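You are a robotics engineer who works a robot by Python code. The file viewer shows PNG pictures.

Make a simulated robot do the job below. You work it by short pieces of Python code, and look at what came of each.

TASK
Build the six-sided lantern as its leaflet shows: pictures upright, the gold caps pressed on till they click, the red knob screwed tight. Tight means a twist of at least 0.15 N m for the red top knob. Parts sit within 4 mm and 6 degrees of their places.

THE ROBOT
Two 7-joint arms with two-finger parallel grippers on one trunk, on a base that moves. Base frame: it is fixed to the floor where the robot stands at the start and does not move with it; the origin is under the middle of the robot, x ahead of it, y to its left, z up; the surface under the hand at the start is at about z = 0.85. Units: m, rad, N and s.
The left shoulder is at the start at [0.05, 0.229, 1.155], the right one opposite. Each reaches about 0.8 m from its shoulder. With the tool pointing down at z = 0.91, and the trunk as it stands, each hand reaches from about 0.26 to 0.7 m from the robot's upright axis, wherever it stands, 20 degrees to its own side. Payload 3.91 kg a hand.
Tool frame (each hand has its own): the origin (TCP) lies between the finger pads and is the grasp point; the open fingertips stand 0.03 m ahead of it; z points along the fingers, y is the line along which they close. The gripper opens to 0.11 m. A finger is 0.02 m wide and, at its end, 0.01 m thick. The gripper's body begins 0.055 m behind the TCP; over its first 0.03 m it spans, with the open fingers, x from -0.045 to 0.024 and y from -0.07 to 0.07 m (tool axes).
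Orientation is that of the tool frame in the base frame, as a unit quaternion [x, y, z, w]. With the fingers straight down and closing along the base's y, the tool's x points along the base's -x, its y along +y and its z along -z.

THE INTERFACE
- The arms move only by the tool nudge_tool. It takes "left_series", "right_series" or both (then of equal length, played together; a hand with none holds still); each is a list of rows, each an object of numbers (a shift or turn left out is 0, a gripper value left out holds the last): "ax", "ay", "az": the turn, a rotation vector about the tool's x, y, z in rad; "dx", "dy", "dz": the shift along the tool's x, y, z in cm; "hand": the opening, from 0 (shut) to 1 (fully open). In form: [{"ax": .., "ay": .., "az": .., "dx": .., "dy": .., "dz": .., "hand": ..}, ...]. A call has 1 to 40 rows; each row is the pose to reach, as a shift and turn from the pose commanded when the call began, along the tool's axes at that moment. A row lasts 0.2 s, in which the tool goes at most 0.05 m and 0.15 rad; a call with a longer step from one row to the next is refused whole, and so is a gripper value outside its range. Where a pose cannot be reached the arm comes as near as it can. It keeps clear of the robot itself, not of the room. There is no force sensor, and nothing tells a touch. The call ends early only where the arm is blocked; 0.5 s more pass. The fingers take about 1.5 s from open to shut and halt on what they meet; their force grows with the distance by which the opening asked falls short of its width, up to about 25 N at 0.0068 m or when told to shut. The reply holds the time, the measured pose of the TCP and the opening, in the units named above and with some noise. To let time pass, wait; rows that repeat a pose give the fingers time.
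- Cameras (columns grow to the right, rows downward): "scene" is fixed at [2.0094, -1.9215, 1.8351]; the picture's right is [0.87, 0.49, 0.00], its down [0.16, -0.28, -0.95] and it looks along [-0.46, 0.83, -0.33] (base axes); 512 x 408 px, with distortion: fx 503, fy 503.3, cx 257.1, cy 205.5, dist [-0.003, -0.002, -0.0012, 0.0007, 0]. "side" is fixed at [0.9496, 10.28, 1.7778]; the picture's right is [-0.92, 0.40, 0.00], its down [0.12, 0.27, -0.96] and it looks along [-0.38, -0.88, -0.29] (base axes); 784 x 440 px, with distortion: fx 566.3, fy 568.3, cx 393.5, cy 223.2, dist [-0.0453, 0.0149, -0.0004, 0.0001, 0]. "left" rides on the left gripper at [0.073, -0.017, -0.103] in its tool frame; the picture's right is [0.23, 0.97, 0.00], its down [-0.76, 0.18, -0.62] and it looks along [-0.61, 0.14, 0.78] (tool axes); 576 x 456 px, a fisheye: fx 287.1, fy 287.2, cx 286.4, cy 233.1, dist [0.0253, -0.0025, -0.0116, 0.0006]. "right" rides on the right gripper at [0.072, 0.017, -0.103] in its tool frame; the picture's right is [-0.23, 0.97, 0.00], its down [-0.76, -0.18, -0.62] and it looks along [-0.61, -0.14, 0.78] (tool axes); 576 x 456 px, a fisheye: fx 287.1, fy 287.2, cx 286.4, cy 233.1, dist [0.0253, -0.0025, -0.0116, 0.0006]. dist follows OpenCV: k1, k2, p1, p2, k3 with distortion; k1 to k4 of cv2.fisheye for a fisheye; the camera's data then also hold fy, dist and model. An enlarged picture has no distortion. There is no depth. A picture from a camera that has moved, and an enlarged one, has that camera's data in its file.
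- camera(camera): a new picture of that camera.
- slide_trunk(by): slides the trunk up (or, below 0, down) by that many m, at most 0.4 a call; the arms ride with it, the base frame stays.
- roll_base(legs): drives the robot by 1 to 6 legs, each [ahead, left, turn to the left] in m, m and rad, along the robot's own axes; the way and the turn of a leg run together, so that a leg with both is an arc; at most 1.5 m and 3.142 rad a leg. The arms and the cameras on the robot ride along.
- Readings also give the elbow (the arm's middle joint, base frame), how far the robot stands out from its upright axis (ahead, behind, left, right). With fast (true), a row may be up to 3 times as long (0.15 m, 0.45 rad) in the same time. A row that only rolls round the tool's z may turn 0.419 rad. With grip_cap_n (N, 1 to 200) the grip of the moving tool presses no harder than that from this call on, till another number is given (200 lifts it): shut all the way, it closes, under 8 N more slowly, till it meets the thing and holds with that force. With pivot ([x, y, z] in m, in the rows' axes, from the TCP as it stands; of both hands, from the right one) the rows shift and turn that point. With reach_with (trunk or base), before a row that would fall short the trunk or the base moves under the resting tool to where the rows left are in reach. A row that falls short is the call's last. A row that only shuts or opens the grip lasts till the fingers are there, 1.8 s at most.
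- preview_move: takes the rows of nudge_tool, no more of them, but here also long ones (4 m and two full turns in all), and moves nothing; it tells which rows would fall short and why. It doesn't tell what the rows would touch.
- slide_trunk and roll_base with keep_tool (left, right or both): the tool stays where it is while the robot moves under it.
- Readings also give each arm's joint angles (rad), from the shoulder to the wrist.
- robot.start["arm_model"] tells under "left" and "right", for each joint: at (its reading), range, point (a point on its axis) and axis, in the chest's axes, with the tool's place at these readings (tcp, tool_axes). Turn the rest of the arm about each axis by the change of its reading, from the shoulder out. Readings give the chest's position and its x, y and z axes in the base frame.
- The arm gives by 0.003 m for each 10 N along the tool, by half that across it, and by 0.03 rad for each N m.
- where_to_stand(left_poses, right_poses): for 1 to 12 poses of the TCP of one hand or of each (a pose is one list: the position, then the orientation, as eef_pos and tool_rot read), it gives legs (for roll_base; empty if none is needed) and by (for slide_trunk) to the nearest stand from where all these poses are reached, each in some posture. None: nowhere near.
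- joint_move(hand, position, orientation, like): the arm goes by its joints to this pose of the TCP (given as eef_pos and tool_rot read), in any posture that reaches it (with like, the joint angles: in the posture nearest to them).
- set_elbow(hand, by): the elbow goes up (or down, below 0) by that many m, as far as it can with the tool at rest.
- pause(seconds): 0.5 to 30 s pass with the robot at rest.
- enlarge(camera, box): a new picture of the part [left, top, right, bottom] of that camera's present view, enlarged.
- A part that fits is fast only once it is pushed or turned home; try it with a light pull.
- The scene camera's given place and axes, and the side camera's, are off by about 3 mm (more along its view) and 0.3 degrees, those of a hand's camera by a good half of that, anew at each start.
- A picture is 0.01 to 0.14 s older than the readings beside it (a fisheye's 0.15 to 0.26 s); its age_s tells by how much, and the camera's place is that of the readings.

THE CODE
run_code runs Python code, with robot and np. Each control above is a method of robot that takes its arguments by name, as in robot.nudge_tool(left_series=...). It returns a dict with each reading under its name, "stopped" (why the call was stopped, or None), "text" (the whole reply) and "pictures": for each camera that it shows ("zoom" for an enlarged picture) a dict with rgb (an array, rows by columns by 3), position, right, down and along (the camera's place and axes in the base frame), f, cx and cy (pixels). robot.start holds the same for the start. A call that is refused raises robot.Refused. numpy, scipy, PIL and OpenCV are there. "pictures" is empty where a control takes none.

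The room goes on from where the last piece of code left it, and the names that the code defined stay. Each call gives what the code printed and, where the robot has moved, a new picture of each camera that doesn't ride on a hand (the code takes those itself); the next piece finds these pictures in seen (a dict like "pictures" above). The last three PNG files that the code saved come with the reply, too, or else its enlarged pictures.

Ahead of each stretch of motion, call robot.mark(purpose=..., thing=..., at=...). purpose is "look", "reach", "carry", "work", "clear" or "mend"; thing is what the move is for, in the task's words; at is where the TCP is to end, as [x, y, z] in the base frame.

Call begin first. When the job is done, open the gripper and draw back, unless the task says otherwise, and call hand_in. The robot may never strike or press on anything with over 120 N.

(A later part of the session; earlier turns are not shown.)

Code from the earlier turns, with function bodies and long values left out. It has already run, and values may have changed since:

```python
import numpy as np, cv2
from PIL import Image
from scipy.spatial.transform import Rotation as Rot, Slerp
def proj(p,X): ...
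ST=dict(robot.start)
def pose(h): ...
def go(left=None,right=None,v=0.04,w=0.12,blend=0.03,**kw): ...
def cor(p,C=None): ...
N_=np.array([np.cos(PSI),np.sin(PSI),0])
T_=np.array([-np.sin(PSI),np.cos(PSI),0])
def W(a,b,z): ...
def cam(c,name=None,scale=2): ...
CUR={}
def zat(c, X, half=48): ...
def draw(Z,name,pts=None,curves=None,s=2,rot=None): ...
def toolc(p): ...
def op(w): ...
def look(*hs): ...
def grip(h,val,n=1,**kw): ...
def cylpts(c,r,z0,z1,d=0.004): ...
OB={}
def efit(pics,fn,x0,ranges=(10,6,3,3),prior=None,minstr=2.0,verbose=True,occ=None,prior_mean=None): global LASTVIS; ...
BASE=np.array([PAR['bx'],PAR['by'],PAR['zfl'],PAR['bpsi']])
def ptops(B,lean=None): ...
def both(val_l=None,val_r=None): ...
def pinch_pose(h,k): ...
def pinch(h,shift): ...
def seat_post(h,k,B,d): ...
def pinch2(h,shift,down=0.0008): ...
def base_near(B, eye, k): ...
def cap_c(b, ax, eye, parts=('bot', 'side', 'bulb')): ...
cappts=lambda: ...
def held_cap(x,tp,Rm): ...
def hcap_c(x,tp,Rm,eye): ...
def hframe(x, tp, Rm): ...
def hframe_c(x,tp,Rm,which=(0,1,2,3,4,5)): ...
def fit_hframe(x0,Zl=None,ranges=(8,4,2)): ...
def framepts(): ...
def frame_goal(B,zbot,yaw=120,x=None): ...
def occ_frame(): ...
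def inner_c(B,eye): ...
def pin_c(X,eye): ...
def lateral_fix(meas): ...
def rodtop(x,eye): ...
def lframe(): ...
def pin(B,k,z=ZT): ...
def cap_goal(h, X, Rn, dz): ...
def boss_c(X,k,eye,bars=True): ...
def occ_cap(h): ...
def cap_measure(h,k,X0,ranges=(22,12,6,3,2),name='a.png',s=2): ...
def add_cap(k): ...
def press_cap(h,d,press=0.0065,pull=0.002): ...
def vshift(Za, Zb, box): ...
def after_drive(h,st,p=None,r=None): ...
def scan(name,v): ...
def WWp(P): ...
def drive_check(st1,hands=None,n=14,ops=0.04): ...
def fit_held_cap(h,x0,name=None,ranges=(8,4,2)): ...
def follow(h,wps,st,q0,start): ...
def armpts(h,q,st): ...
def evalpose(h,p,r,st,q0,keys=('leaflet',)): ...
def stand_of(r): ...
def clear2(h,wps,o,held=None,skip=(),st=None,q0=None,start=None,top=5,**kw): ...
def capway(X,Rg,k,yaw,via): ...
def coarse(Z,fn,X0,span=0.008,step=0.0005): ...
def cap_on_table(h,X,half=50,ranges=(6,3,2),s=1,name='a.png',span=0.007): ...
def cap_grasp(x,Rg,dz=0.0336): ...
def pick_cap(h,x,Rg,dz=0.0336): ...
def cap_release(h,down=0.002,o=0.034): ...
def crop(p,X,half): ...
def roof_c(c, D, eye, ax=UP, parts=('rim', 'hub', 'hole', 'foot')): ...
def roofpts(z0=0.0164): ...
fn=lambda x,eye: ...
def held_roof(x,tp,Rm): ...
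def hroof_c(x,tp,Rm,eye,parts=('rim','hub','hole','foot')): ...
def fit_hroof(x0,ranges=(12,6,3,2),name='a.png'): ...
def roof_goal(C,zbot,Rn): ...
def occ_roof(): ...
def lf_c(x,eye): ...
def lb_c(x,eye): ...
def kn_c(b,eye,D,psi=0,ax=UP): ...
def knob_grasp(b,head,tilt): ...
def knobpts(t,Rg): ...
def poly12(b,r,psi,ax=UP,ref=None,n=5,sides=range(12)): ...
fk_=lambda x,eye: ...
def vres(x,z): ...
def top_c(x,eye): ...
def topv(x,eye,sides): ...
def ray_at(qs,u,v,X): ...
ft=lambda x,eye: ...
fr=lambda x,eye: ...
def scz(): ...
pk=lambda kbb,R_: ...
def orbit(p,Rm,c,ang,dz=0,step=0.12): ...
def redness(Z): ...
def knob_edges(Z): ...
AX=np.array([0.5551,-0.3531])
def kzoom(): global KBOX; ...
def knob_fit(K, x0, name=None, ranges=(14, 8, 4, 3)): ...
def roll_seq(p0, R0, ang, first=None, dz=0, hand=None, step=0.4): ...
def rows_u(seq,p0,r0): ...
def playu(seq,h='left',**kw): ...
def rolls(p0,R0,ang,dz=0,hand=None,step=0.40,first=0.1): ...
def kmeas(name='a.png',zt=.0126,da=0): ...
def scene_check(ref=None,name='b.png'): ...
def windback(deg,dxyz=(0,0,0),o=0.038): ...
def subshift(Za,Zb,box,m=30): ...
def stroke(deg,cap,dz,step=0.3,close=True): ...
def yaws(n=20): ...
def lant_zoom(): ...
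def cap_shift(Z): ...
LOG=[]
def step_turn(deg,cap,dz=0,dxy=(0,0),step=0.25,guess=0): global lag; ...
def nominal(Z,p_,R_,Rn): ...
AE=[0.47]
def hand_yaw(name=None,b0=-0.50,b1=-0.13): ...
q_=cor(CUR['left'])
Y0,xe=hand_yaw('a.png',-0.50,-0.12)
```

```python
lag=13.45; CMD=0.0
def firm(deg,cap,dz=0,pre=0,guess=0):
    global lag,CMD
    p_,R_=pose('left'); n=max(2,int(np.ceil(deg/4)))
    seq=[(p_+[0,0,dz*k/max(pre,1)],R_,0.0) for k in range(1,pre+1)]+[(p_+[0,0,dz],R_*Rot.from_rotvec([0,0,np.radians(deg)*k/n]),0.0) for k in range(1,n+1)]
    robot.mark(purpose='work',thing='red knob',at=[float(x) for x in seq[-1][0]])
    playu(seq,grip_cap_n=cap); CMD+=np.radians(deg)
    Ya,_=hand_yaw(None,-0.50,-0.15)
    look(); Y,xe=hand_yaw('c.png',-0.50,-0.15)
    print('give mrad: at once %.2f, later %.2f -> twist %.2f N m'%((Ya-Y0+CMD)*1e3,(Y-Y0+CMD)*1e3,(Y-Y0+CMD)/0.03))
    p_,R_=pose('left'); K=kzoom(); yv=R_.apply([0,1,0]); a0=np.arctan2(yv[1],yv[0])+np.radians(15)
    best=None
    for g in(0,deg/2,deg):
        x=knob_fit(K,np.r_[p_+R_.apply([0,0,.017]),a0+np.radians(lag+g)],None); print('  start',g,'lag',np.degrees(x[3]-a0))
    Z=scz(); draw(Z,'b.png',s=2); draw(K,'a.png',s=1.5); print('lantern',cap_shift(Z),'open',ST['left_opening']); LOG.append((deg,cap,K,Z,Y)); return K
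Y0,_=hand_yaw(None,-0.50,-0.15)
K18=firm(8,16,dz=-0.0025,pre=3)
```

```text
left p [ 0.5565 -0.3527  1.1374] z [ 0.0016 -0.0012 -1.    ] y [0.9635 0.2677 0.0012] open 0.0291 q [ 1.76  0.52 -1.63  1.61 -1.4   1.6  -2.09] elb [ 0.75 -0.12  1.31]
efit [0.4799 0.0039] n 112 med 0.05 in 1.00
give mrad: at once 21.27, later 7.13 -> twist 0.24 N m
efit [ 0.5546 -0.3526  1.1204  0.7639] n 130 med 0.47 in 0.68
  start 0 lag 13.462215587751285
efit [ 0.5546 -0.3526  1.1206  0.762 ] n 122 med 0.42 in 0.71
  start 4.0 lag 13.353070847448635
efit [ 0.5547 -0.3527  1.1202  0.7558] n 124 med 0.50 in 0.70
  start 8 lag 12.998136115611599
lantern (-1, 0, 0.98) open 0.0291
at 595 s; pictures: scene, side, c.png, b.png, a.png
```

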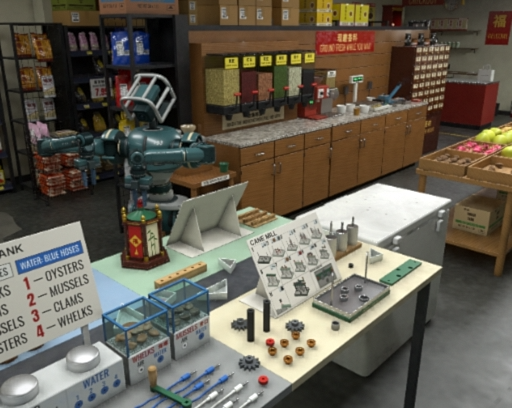

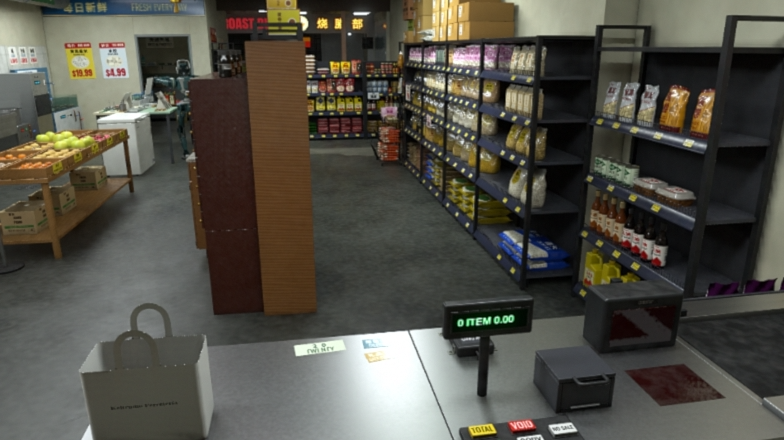

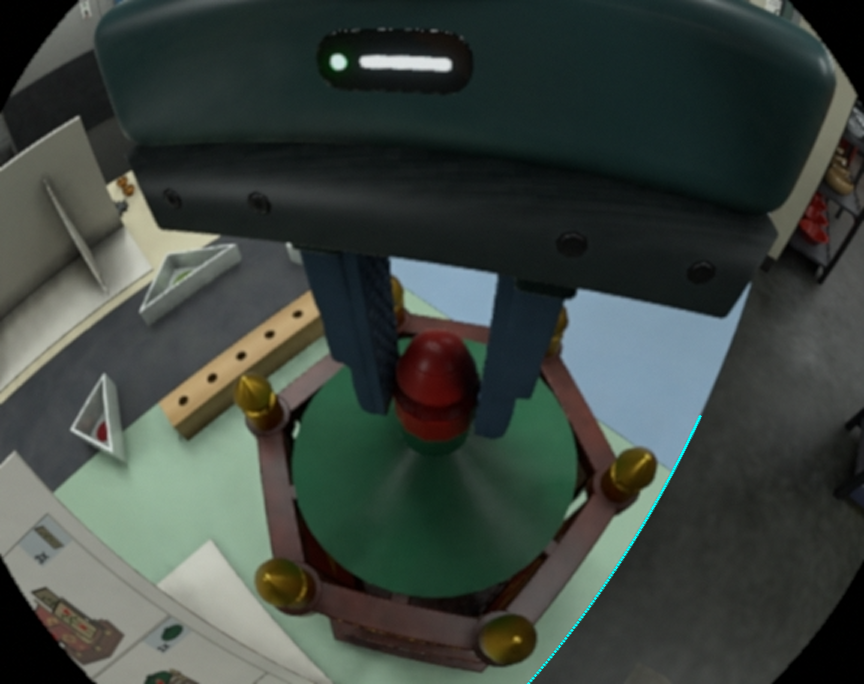

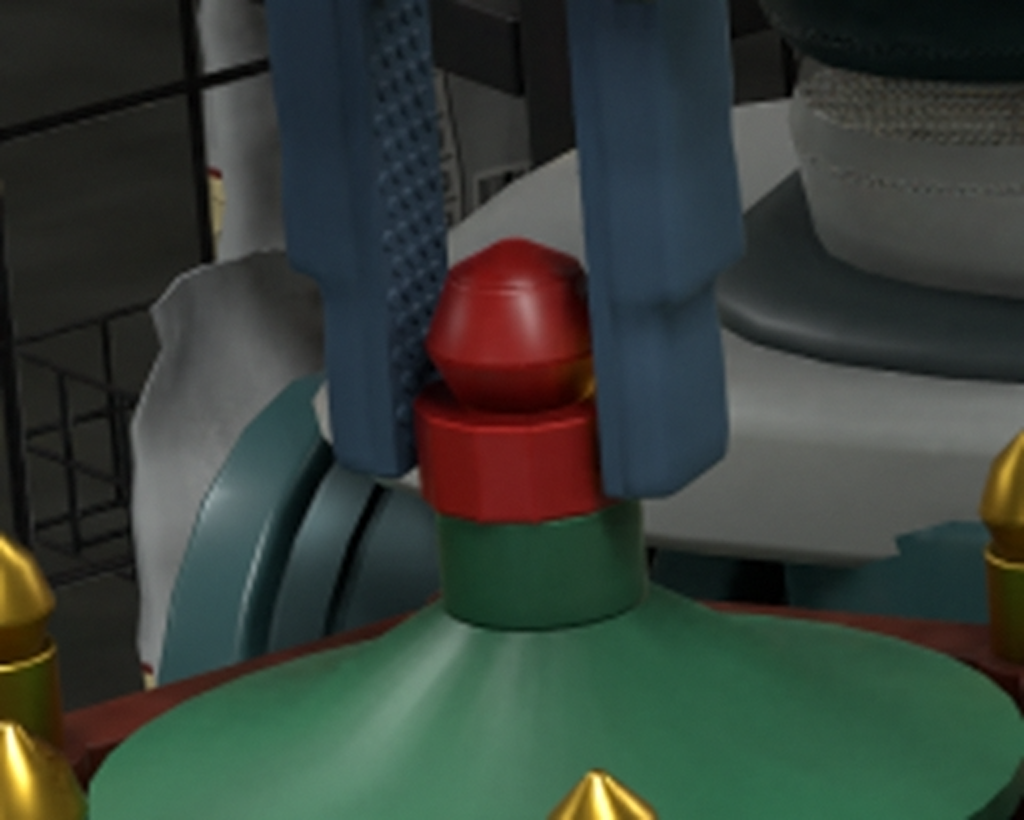

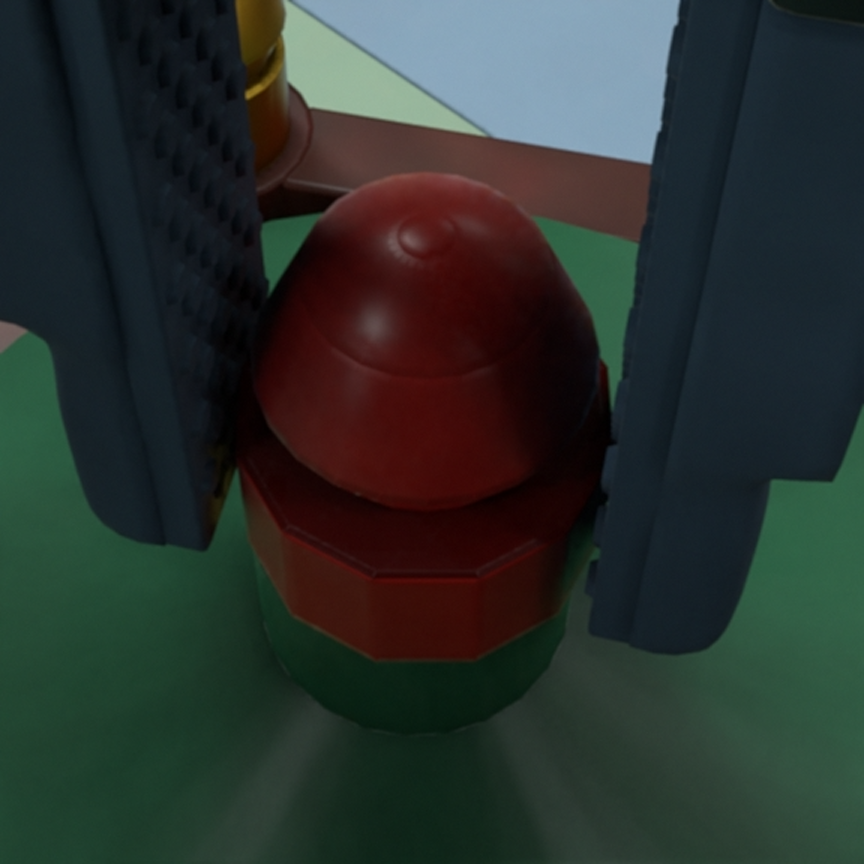

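```python
lag=13.4
K19=firm(6,16)
```

```text
left p [ 0.5566 -0.3527  1.1373] z [-0.0013 -0.0015 -1.    ] y [ 0.9854  0.1705 -0.0015] open 0.0291 q [ 1.76  0.52 -1.62  1.61 -1.4   1.61 -2.19] elb [ 0.75 -0.12  1.31]
efit [0.4802 0.0035] n 116 med 0.04 in 1.00
give mrad: at once 38.31, later 12.76 -> twist 0.43 N m
efit [ 0.5553 -0.3517  1.1199  0.6684] n 130 med 0.50 in 0.72
  start 0 lag 13.64394726428407
efit [ 0.5552 -0.3517  1.12    0.6671] n 123 med 0.46 in 0.74
  start 3.0 lag 13.570462000786923
efit [ 0.5552 -0.3517  1.12    0.6638] n 117 med 0.43 in 0.77
  start 6 lag 13.378054258362923
lantern (-2, 0, 0.98) open 0.0291
at 596 s; pictures: scene, side, c.png, b.png, a.png
```

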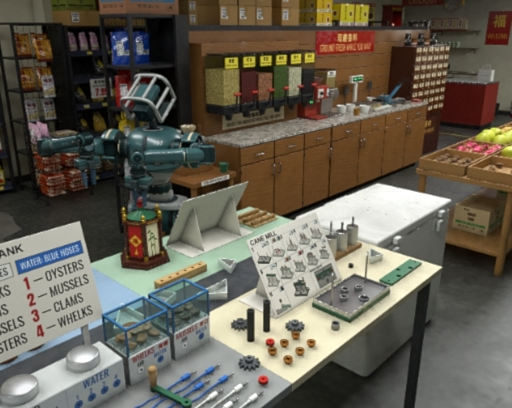

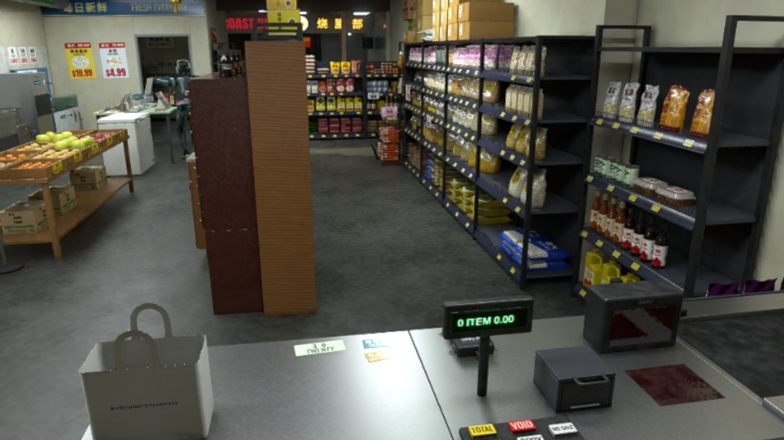

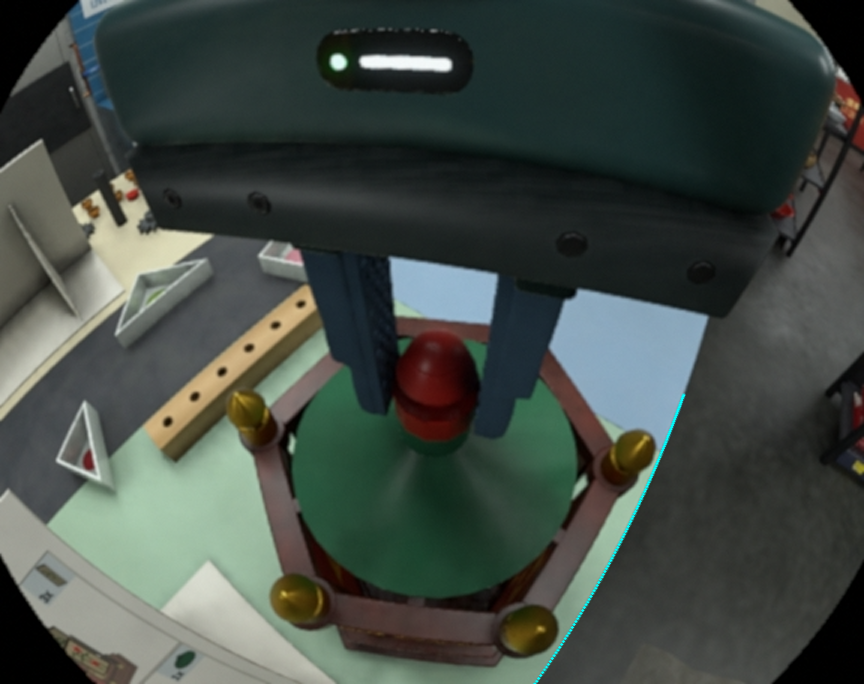

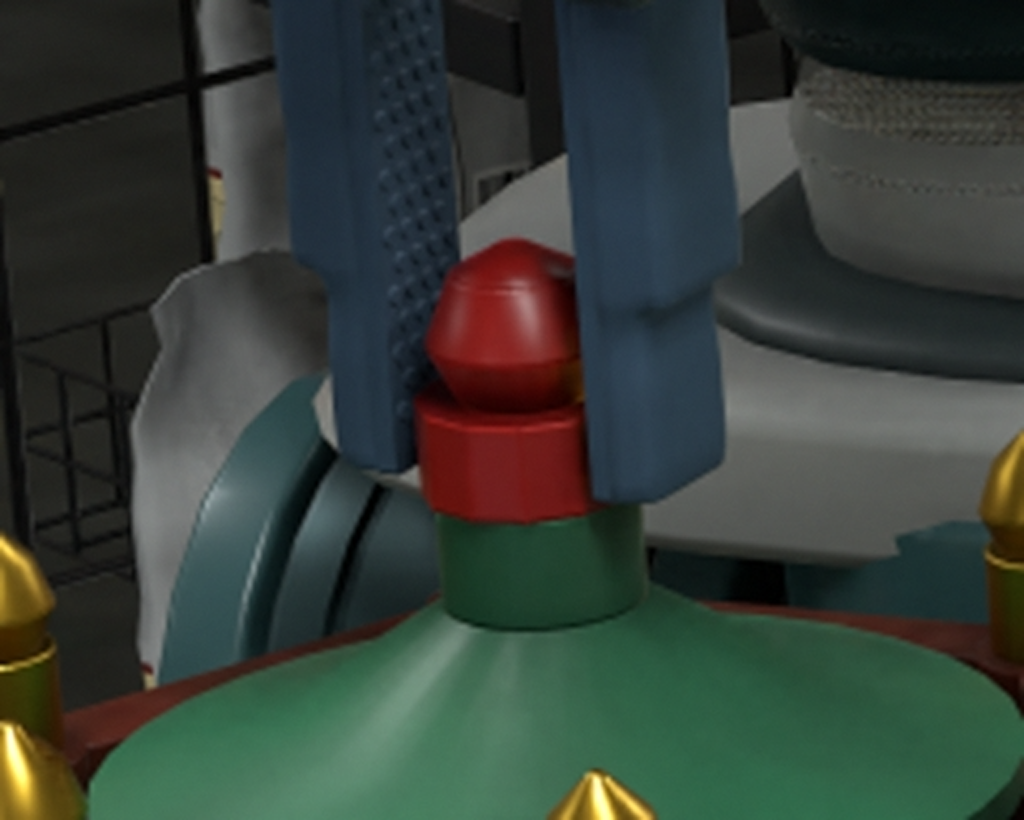

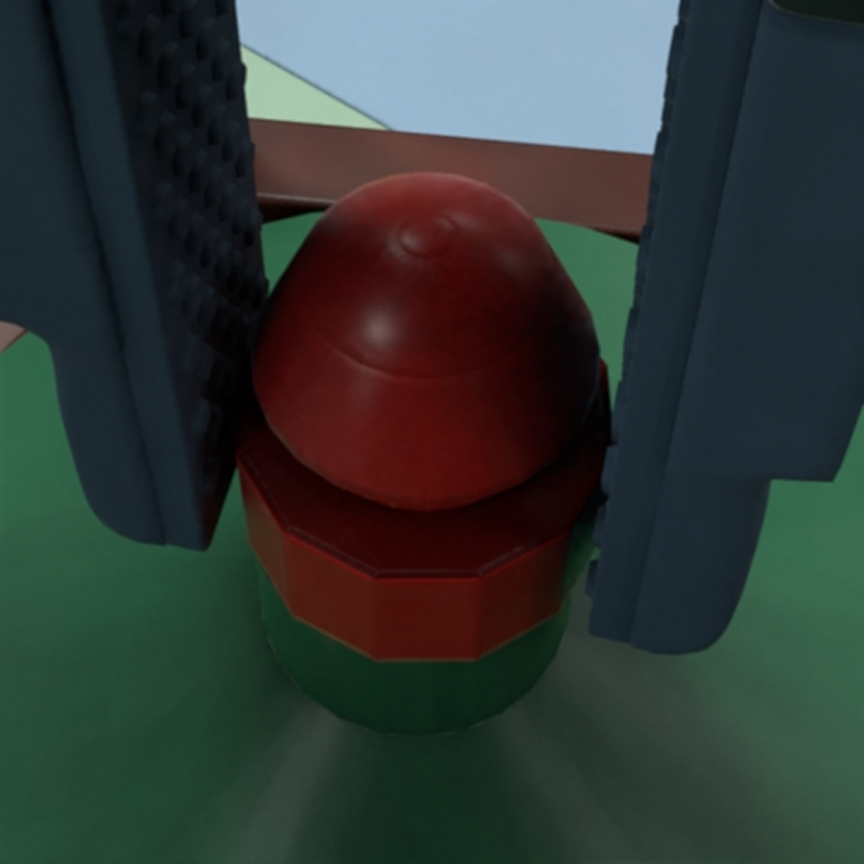

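```python
Yb,_=hand_yaw(None,-0.50,-0.15); Zb=scz()
p_,R_=pose('left')
robot.mark(purpose='clear',thing='red knob',at=[float(x) for x in p_])
grip('left',op(0.045),grip_cap_n=200)
look()
Yr,_=hand_yaw(None,-0.50,-0.15)
print('held give %.2f, spring-back %.2f mrad -> %.2f N m'%((Yb-Y0+CMD)*1e3,(Yb-Yr)*1e3,(Yb-Yr)/0.03))
K20,x20,t20=kmeas(zt=.0147,da=np.radians(14))
Zs20=scz(); draw(Zs20,'b.png',s=2); print('lantern',cap_shift(Zs20))
A=draw(Zb,None)[220:640,400:680]; B_=draw(Zs20,None)[220:640,400:680]
Image.fromarray(cv2.resize(np.hstack([A,B_]),None,fx=2,fy=2,interpolation=cv2.INTER_CUBIC)).save('c.png')
```

```text
opening 0.0453 None
held give 12.73, spring-back 7.81 mrad -> 0.26 N m
efit [ 0.556  -0.3518  1.119   0.6666] n 132 med 0.52 in 0.75
knob top in tool [-0.04 -0.04 14.86] angle 14.02 tool z [-0.0055  0.0075 -1.    ] q7 -2.206 open 0.0453
lantern (-1, 0, 0.98)
at 597 s; pictures: scene, side, a.png, b.png, c.png
```

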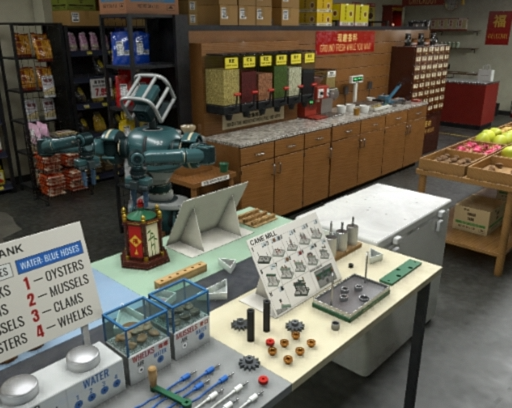

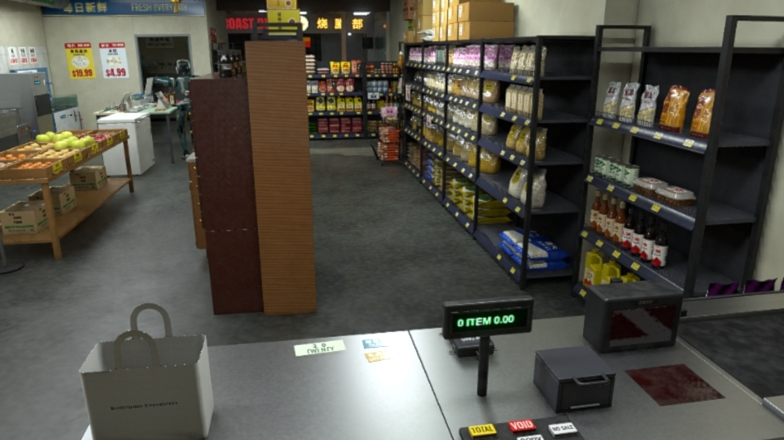

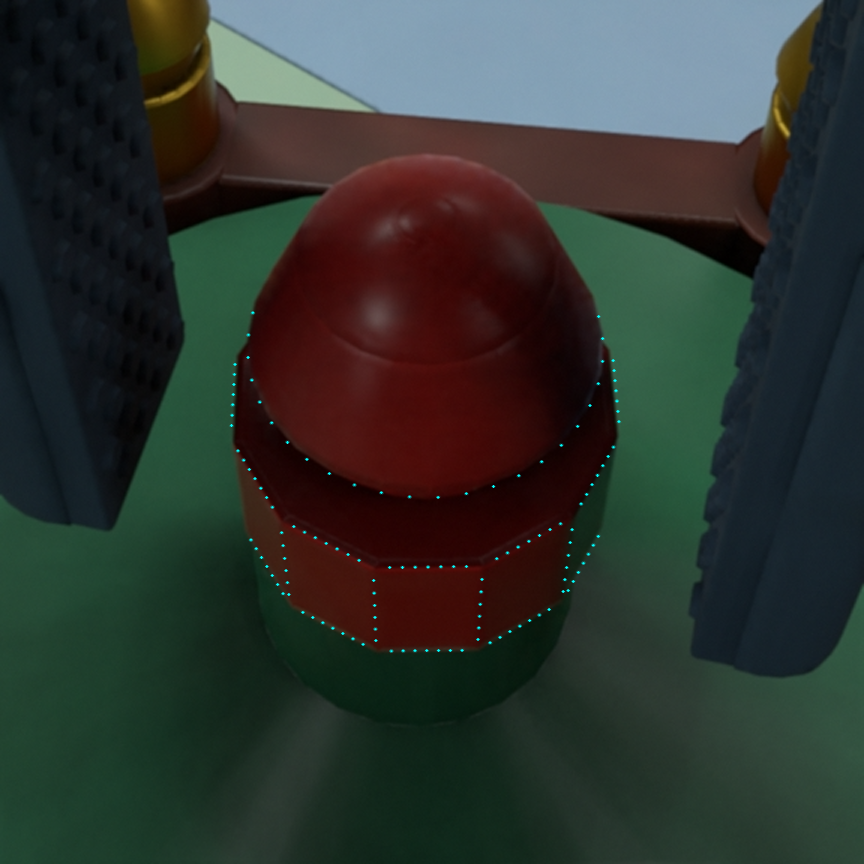

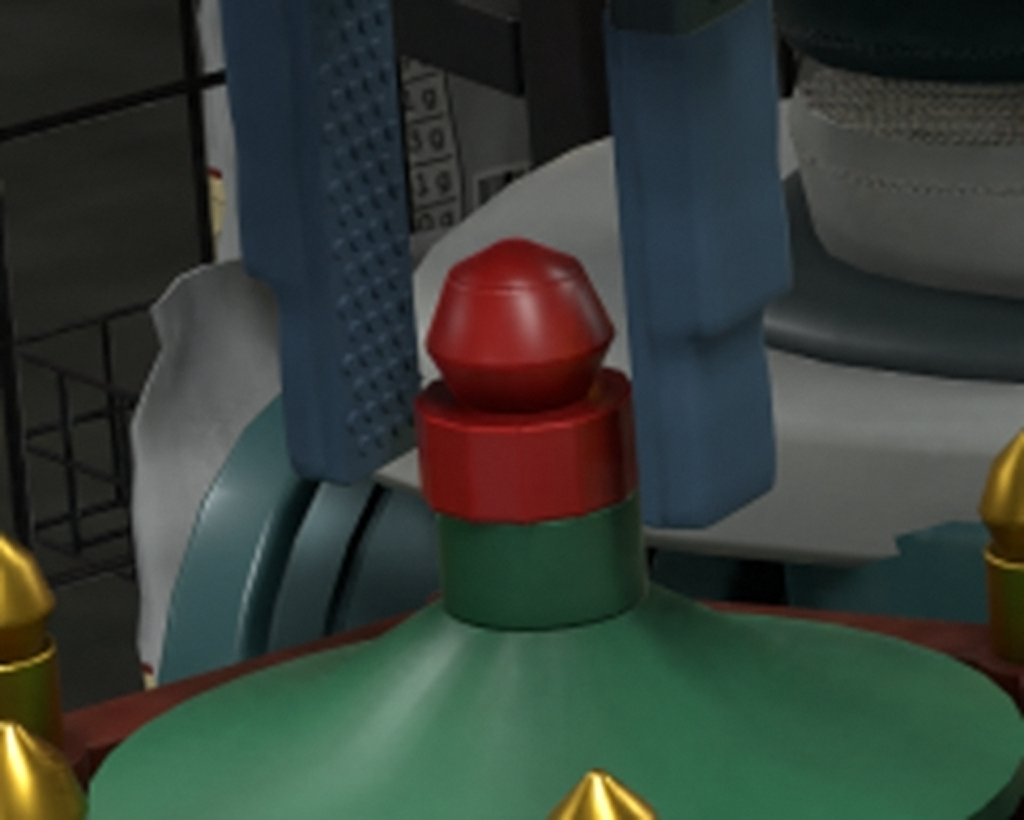

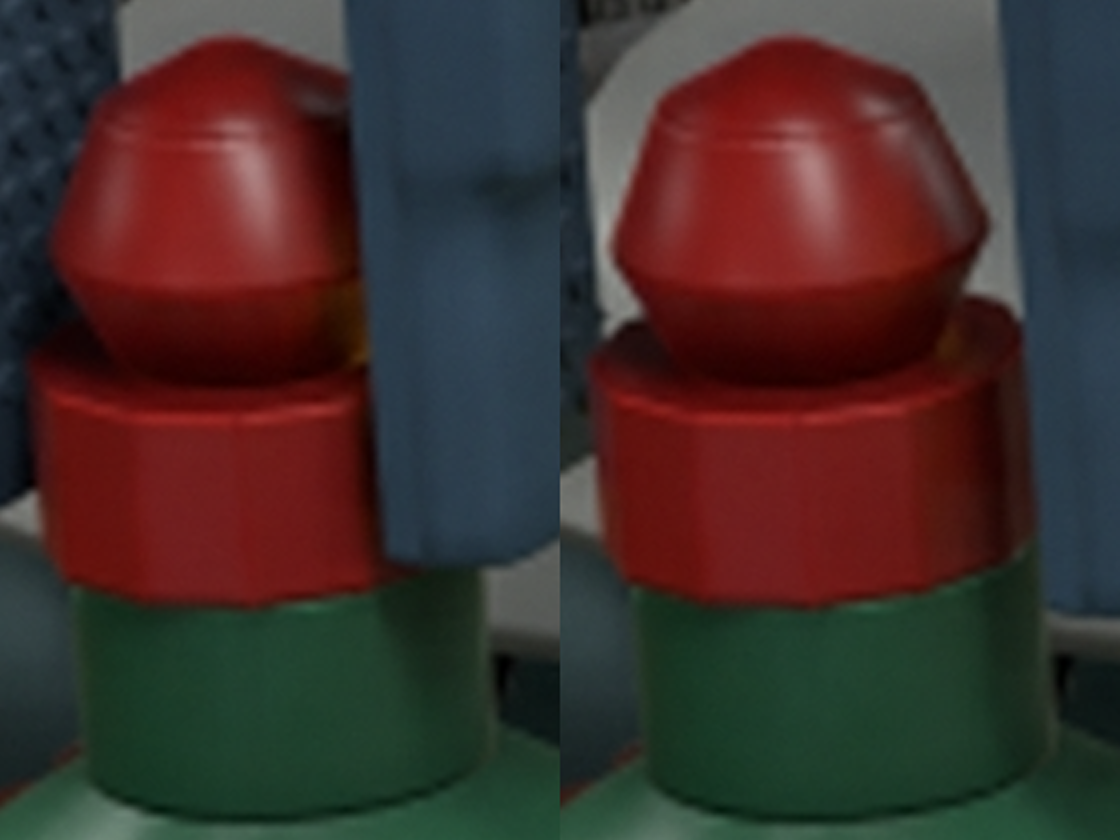

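```python
look(); Yr2,xe=hand_yaw('c.png',-0.50,-0.15); print('later spring-back',(Yb-Yr2)*1e3, xe)
p_,R_=pose('left'); y=R_.apply([0,1,0]); print('reading yaw',np.arctan2(y[1],y[0]),'tool z',R_.apply([0,0,1]),ST['left_joint angles'])
P=cam('left'); p_,R_=toolc(P); y0=np.arctan2(y[1],y[0]); Rn=Rot.from_rotvec([0,0,y0-np.pi/2])*Rot.from_matrix(np.diag([-1.,1,-1]))
def fnl(x,e):
    bb=np.linspace(-.5,-.15,120); return [np.array([W(x[0]+x[1]*(b+0.212),b,0.8505) for b in bb])]
x0_=efit([nominal(P,p_,R_,Rn)],fnl,xe,ranges=(6,3,2),verbose=False)
for nm,ax in(('about N',N_),('about T',T_)):
    x=efit([nominal(P,p_,R_,Rot.from_rotvec(0.005*ax)*Rn)],fnl,xe,ranges=(6,3,2),verbose=False); print(nm,(x-x0_)*1e3)
# hand roll against the lantern's frame and the table's colour line, from the two close pictures
print(K19['position'],K20['position'])
```

```text
efit [0.4812 0.0041] n 117 med 0.06 in 1.00
later spring-back 7.844580375883259 [0.4812 0.0041]
reading yaw 0.16004886889754638 tool z [-0.0055  0.0073 -1.    ] [1.754, 0.517, -1.62, 1.607, -1.403, 1.606, -2.206]
about N [ 0.0236 -1.1727]
about T [-1.6211  0.0277]
[ 0.5264 -0.2825  1.2404] [ 0.5285 -0.2838  1.2374]
at 598 s; pictures: scene, side, c.png
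```

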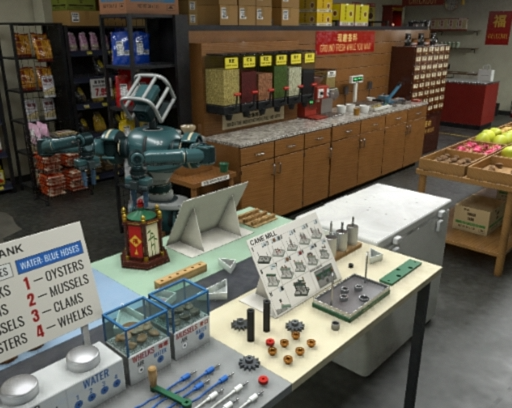

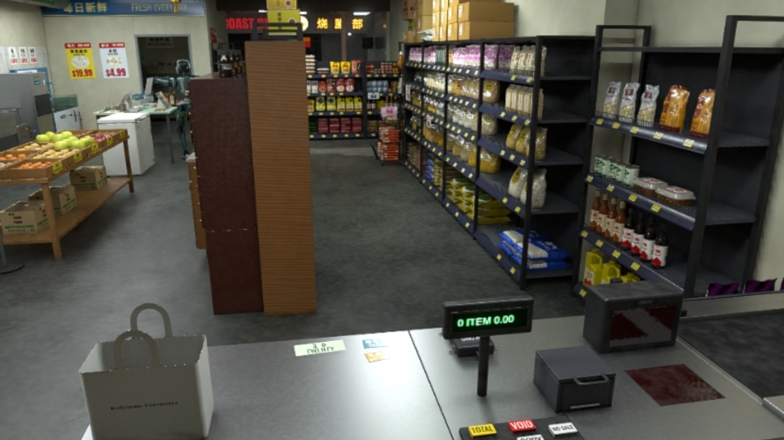

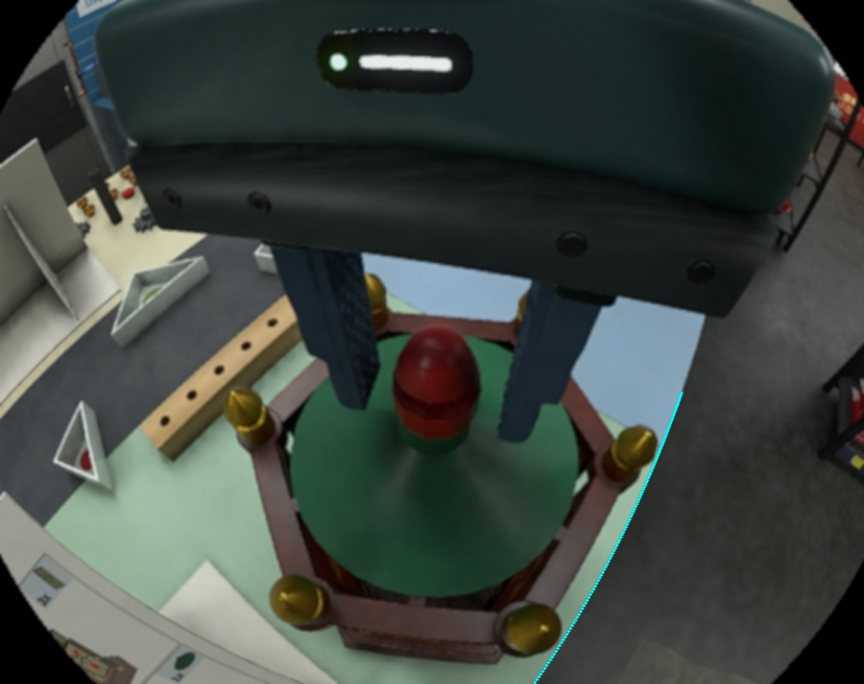

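```python
p_,R_=pose('left')
Rend=Rot.from_rotvec([0,0,np.radians(25)])*R_
pe=W(0.535,-0.13,1.25)
wp=[(p_+[0,0,0.055],R_,None,.025),(pe,Rend,op(0.08))]
OB['L_knob']=np.vstack([cylpts(AX,.015,1.1037,1.118),cylpts(AX,.0128,1.118,1.137)])
clear2('left',wp,0.045,skip=['table','rod'],blend=0.015)
print(np.linalg.norm(pe-pose('right')[0]))
robot.mark(purpose='clear',thing='red knob',at=[float(x) for x in pe])
go(left=wp,blend=0.015)
look()
draw(CUR['left'],'a.png',s=1.5)
ZF=zat('scene',np.r_[BASE[:2],0.99],40); draw(ZF,'b.png',s=2)
ZF2=scz(); print('lantern',cap_shift(ZF2),'knob',subshift(Zs20,ZF2,(430,230,610,520)))
```

```text
rows 8 err 0.0002 margin 0.28 j6@5 q [ 2.02  0.52 -1.49  1.88 -1.1   1.72 -1.45] elb [0.75 0.08 1.38] hand-L_knob 7@0 hand-L_roof 9@0 hand-L_cap3 44@0 hand-L_cap0 45@0 hand-L_frame 49@0
0.30081377765223627
left p [ 0.4893 -0.2518  1.2498] z [-0.0036 -0.0026 -1.    ] y [ 0.8285  0.5599 -0.0045] open 0.08 q [ 2.03  0.51 -1.49  1.88 -1.09  1.72 -1.44] elb [ 0.74 -0.1   1.39]
lantern (-1, 0, 1.0) knob (0, -1.04, 0.935)
at 600 s; pictures: scene, side, a.png, b.png
```

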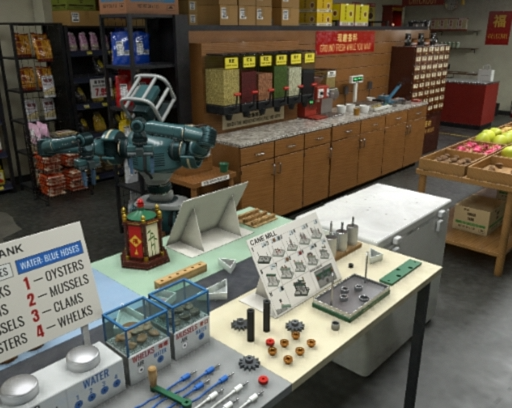

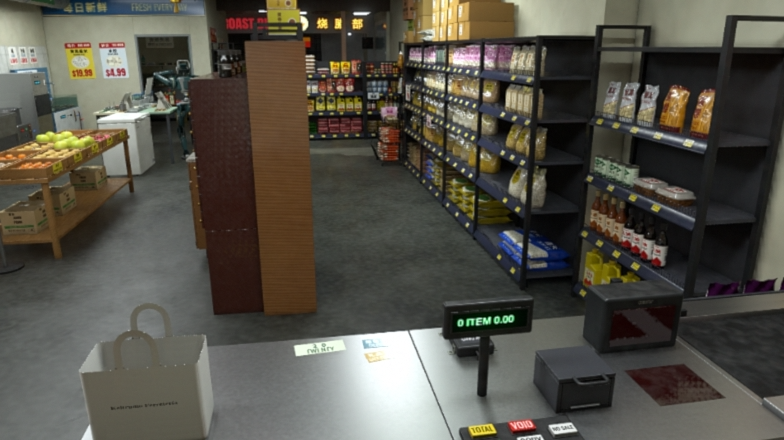

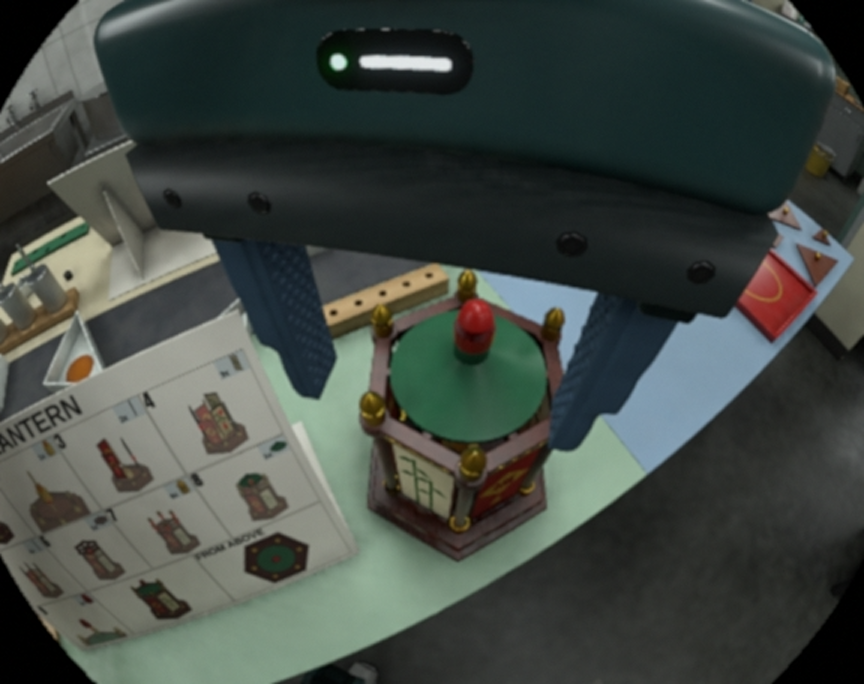

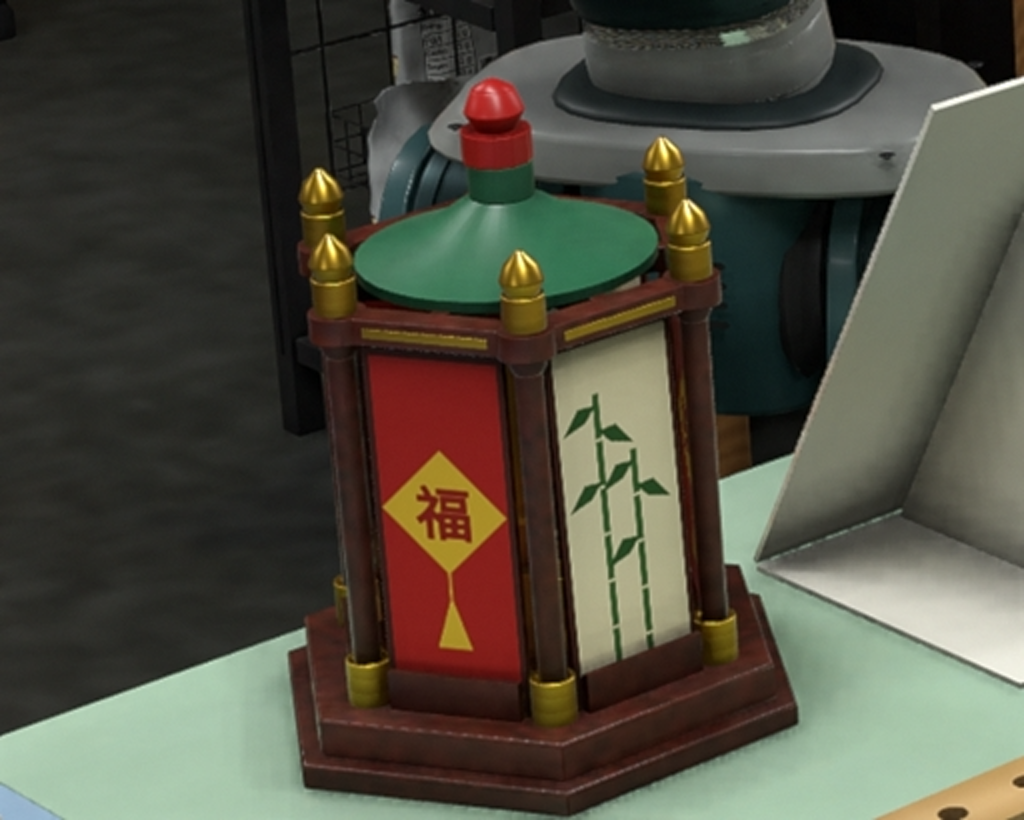

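```python
def ez(c,box,name,s=1.5):
    Z=robot.enlarge(camera=c,box=box)['pictures']['zoom']; Z['cam']=c; draw(Z,name,s=s); return Z
ez('left',[330,10,576,256],'a.png',2)
ez('left',[190,70,360,280],'b.png',1.6)
ez('scene',[110,170,330,346],'c.png',2.2)
```

```text
at 600 s; pictures: a.png, b.png, c.png
```

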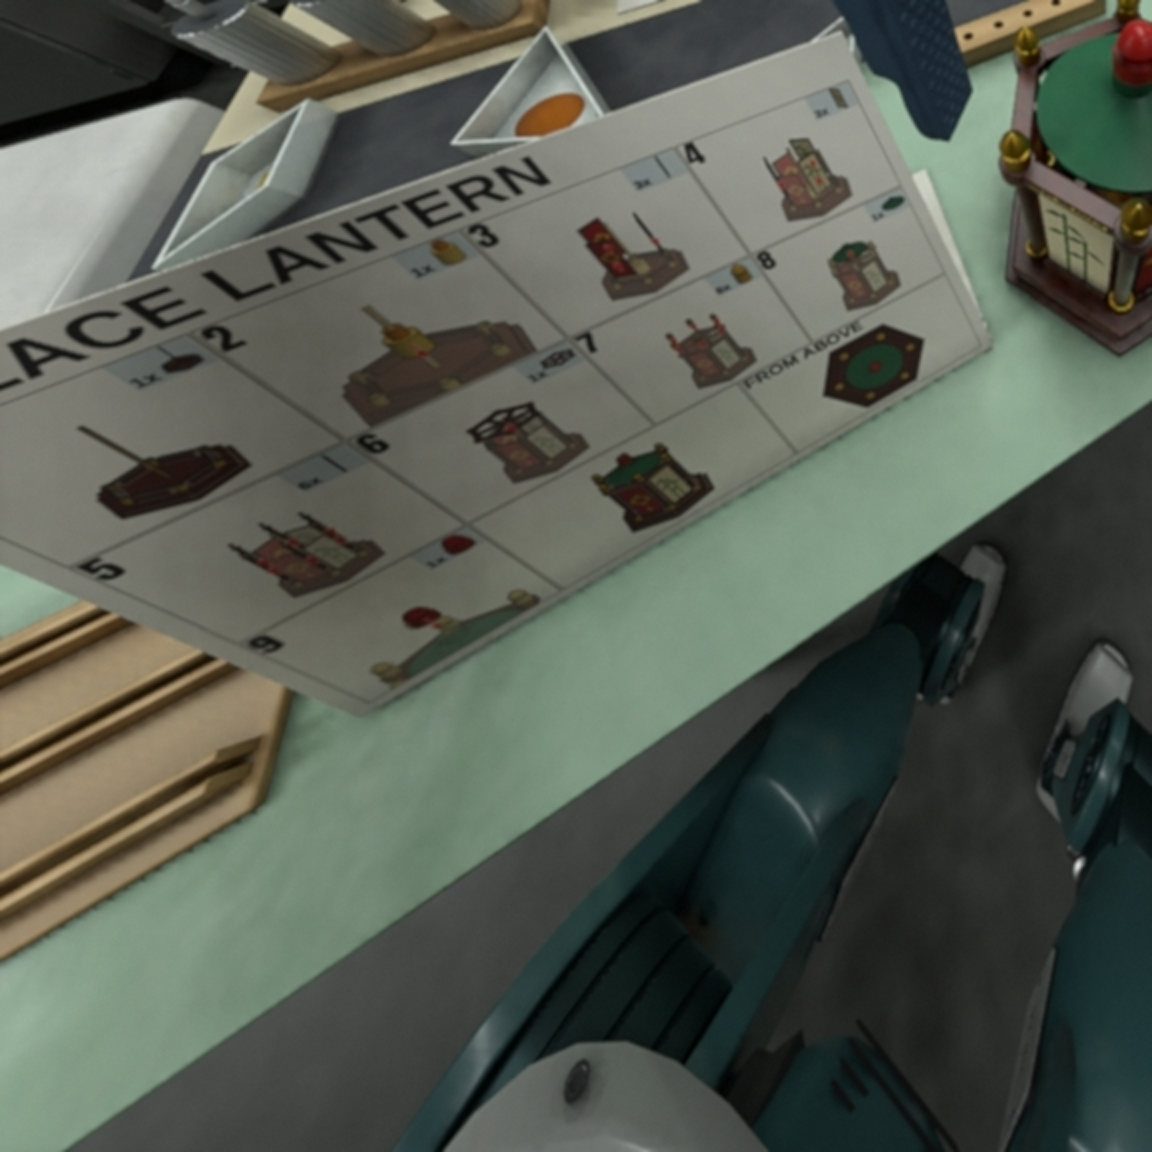

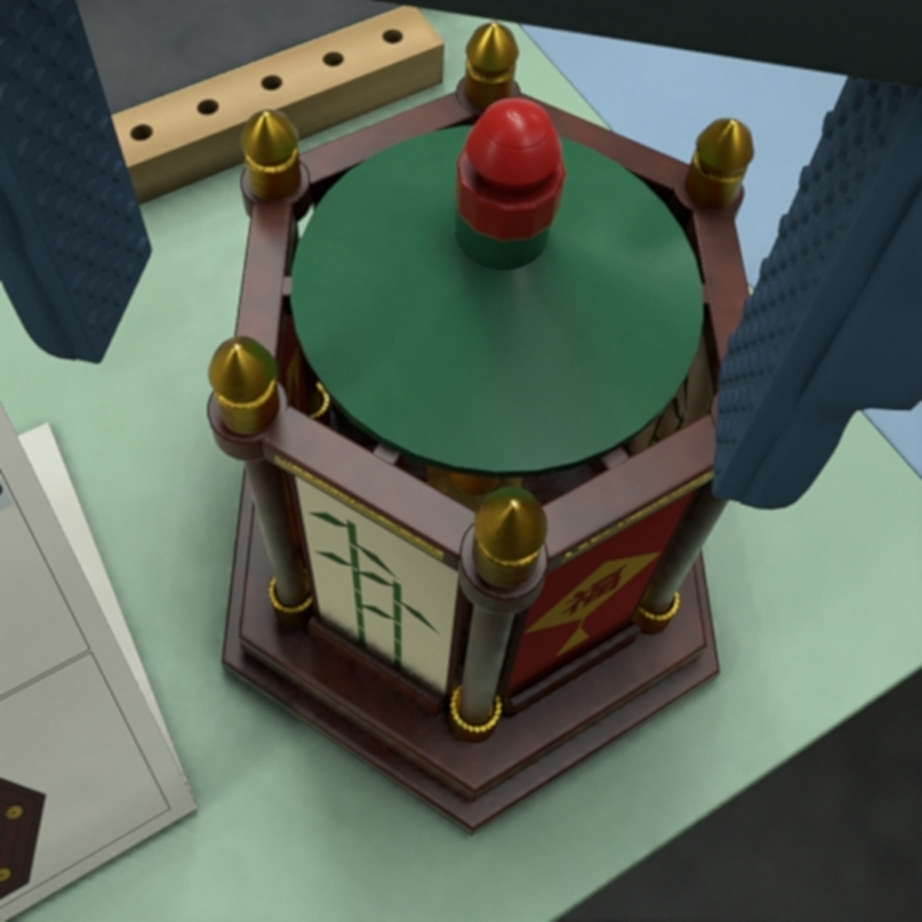

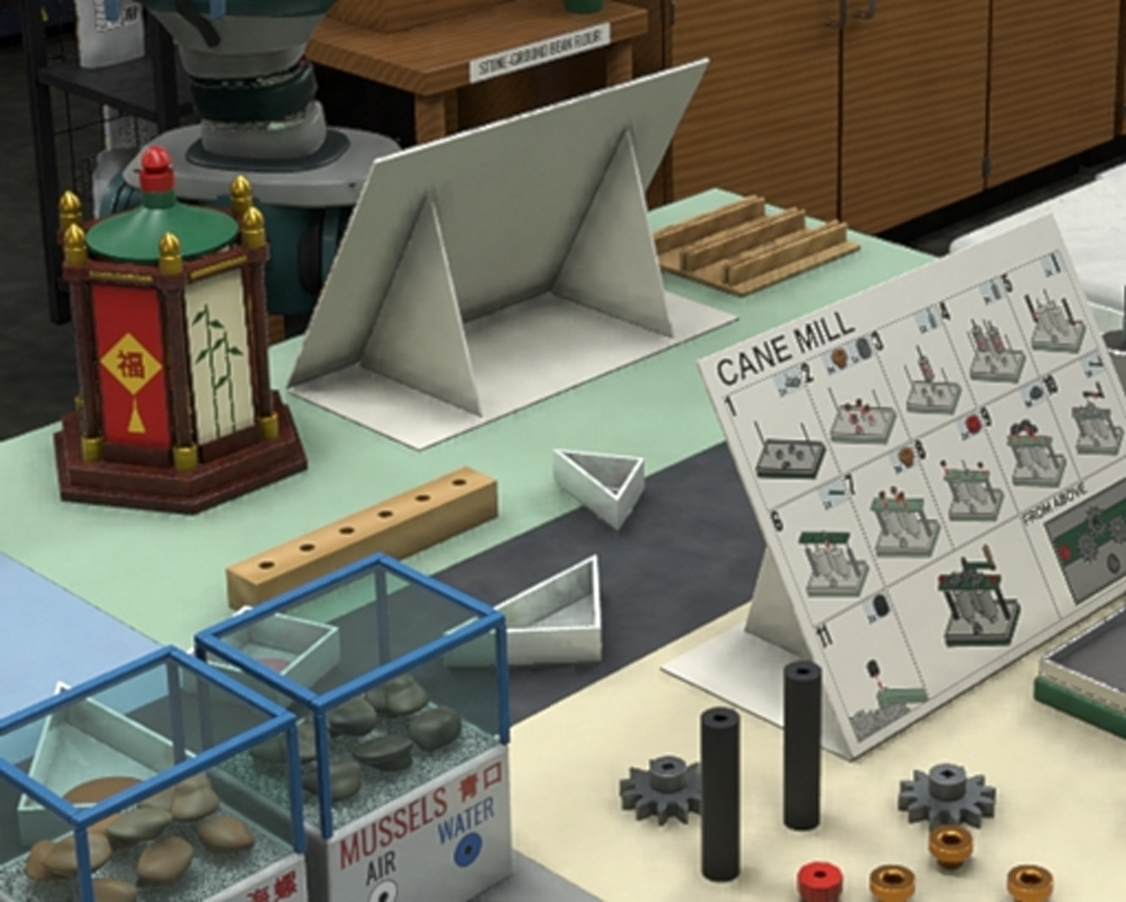

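Request:
hand_in()

```text
Handed in.
```

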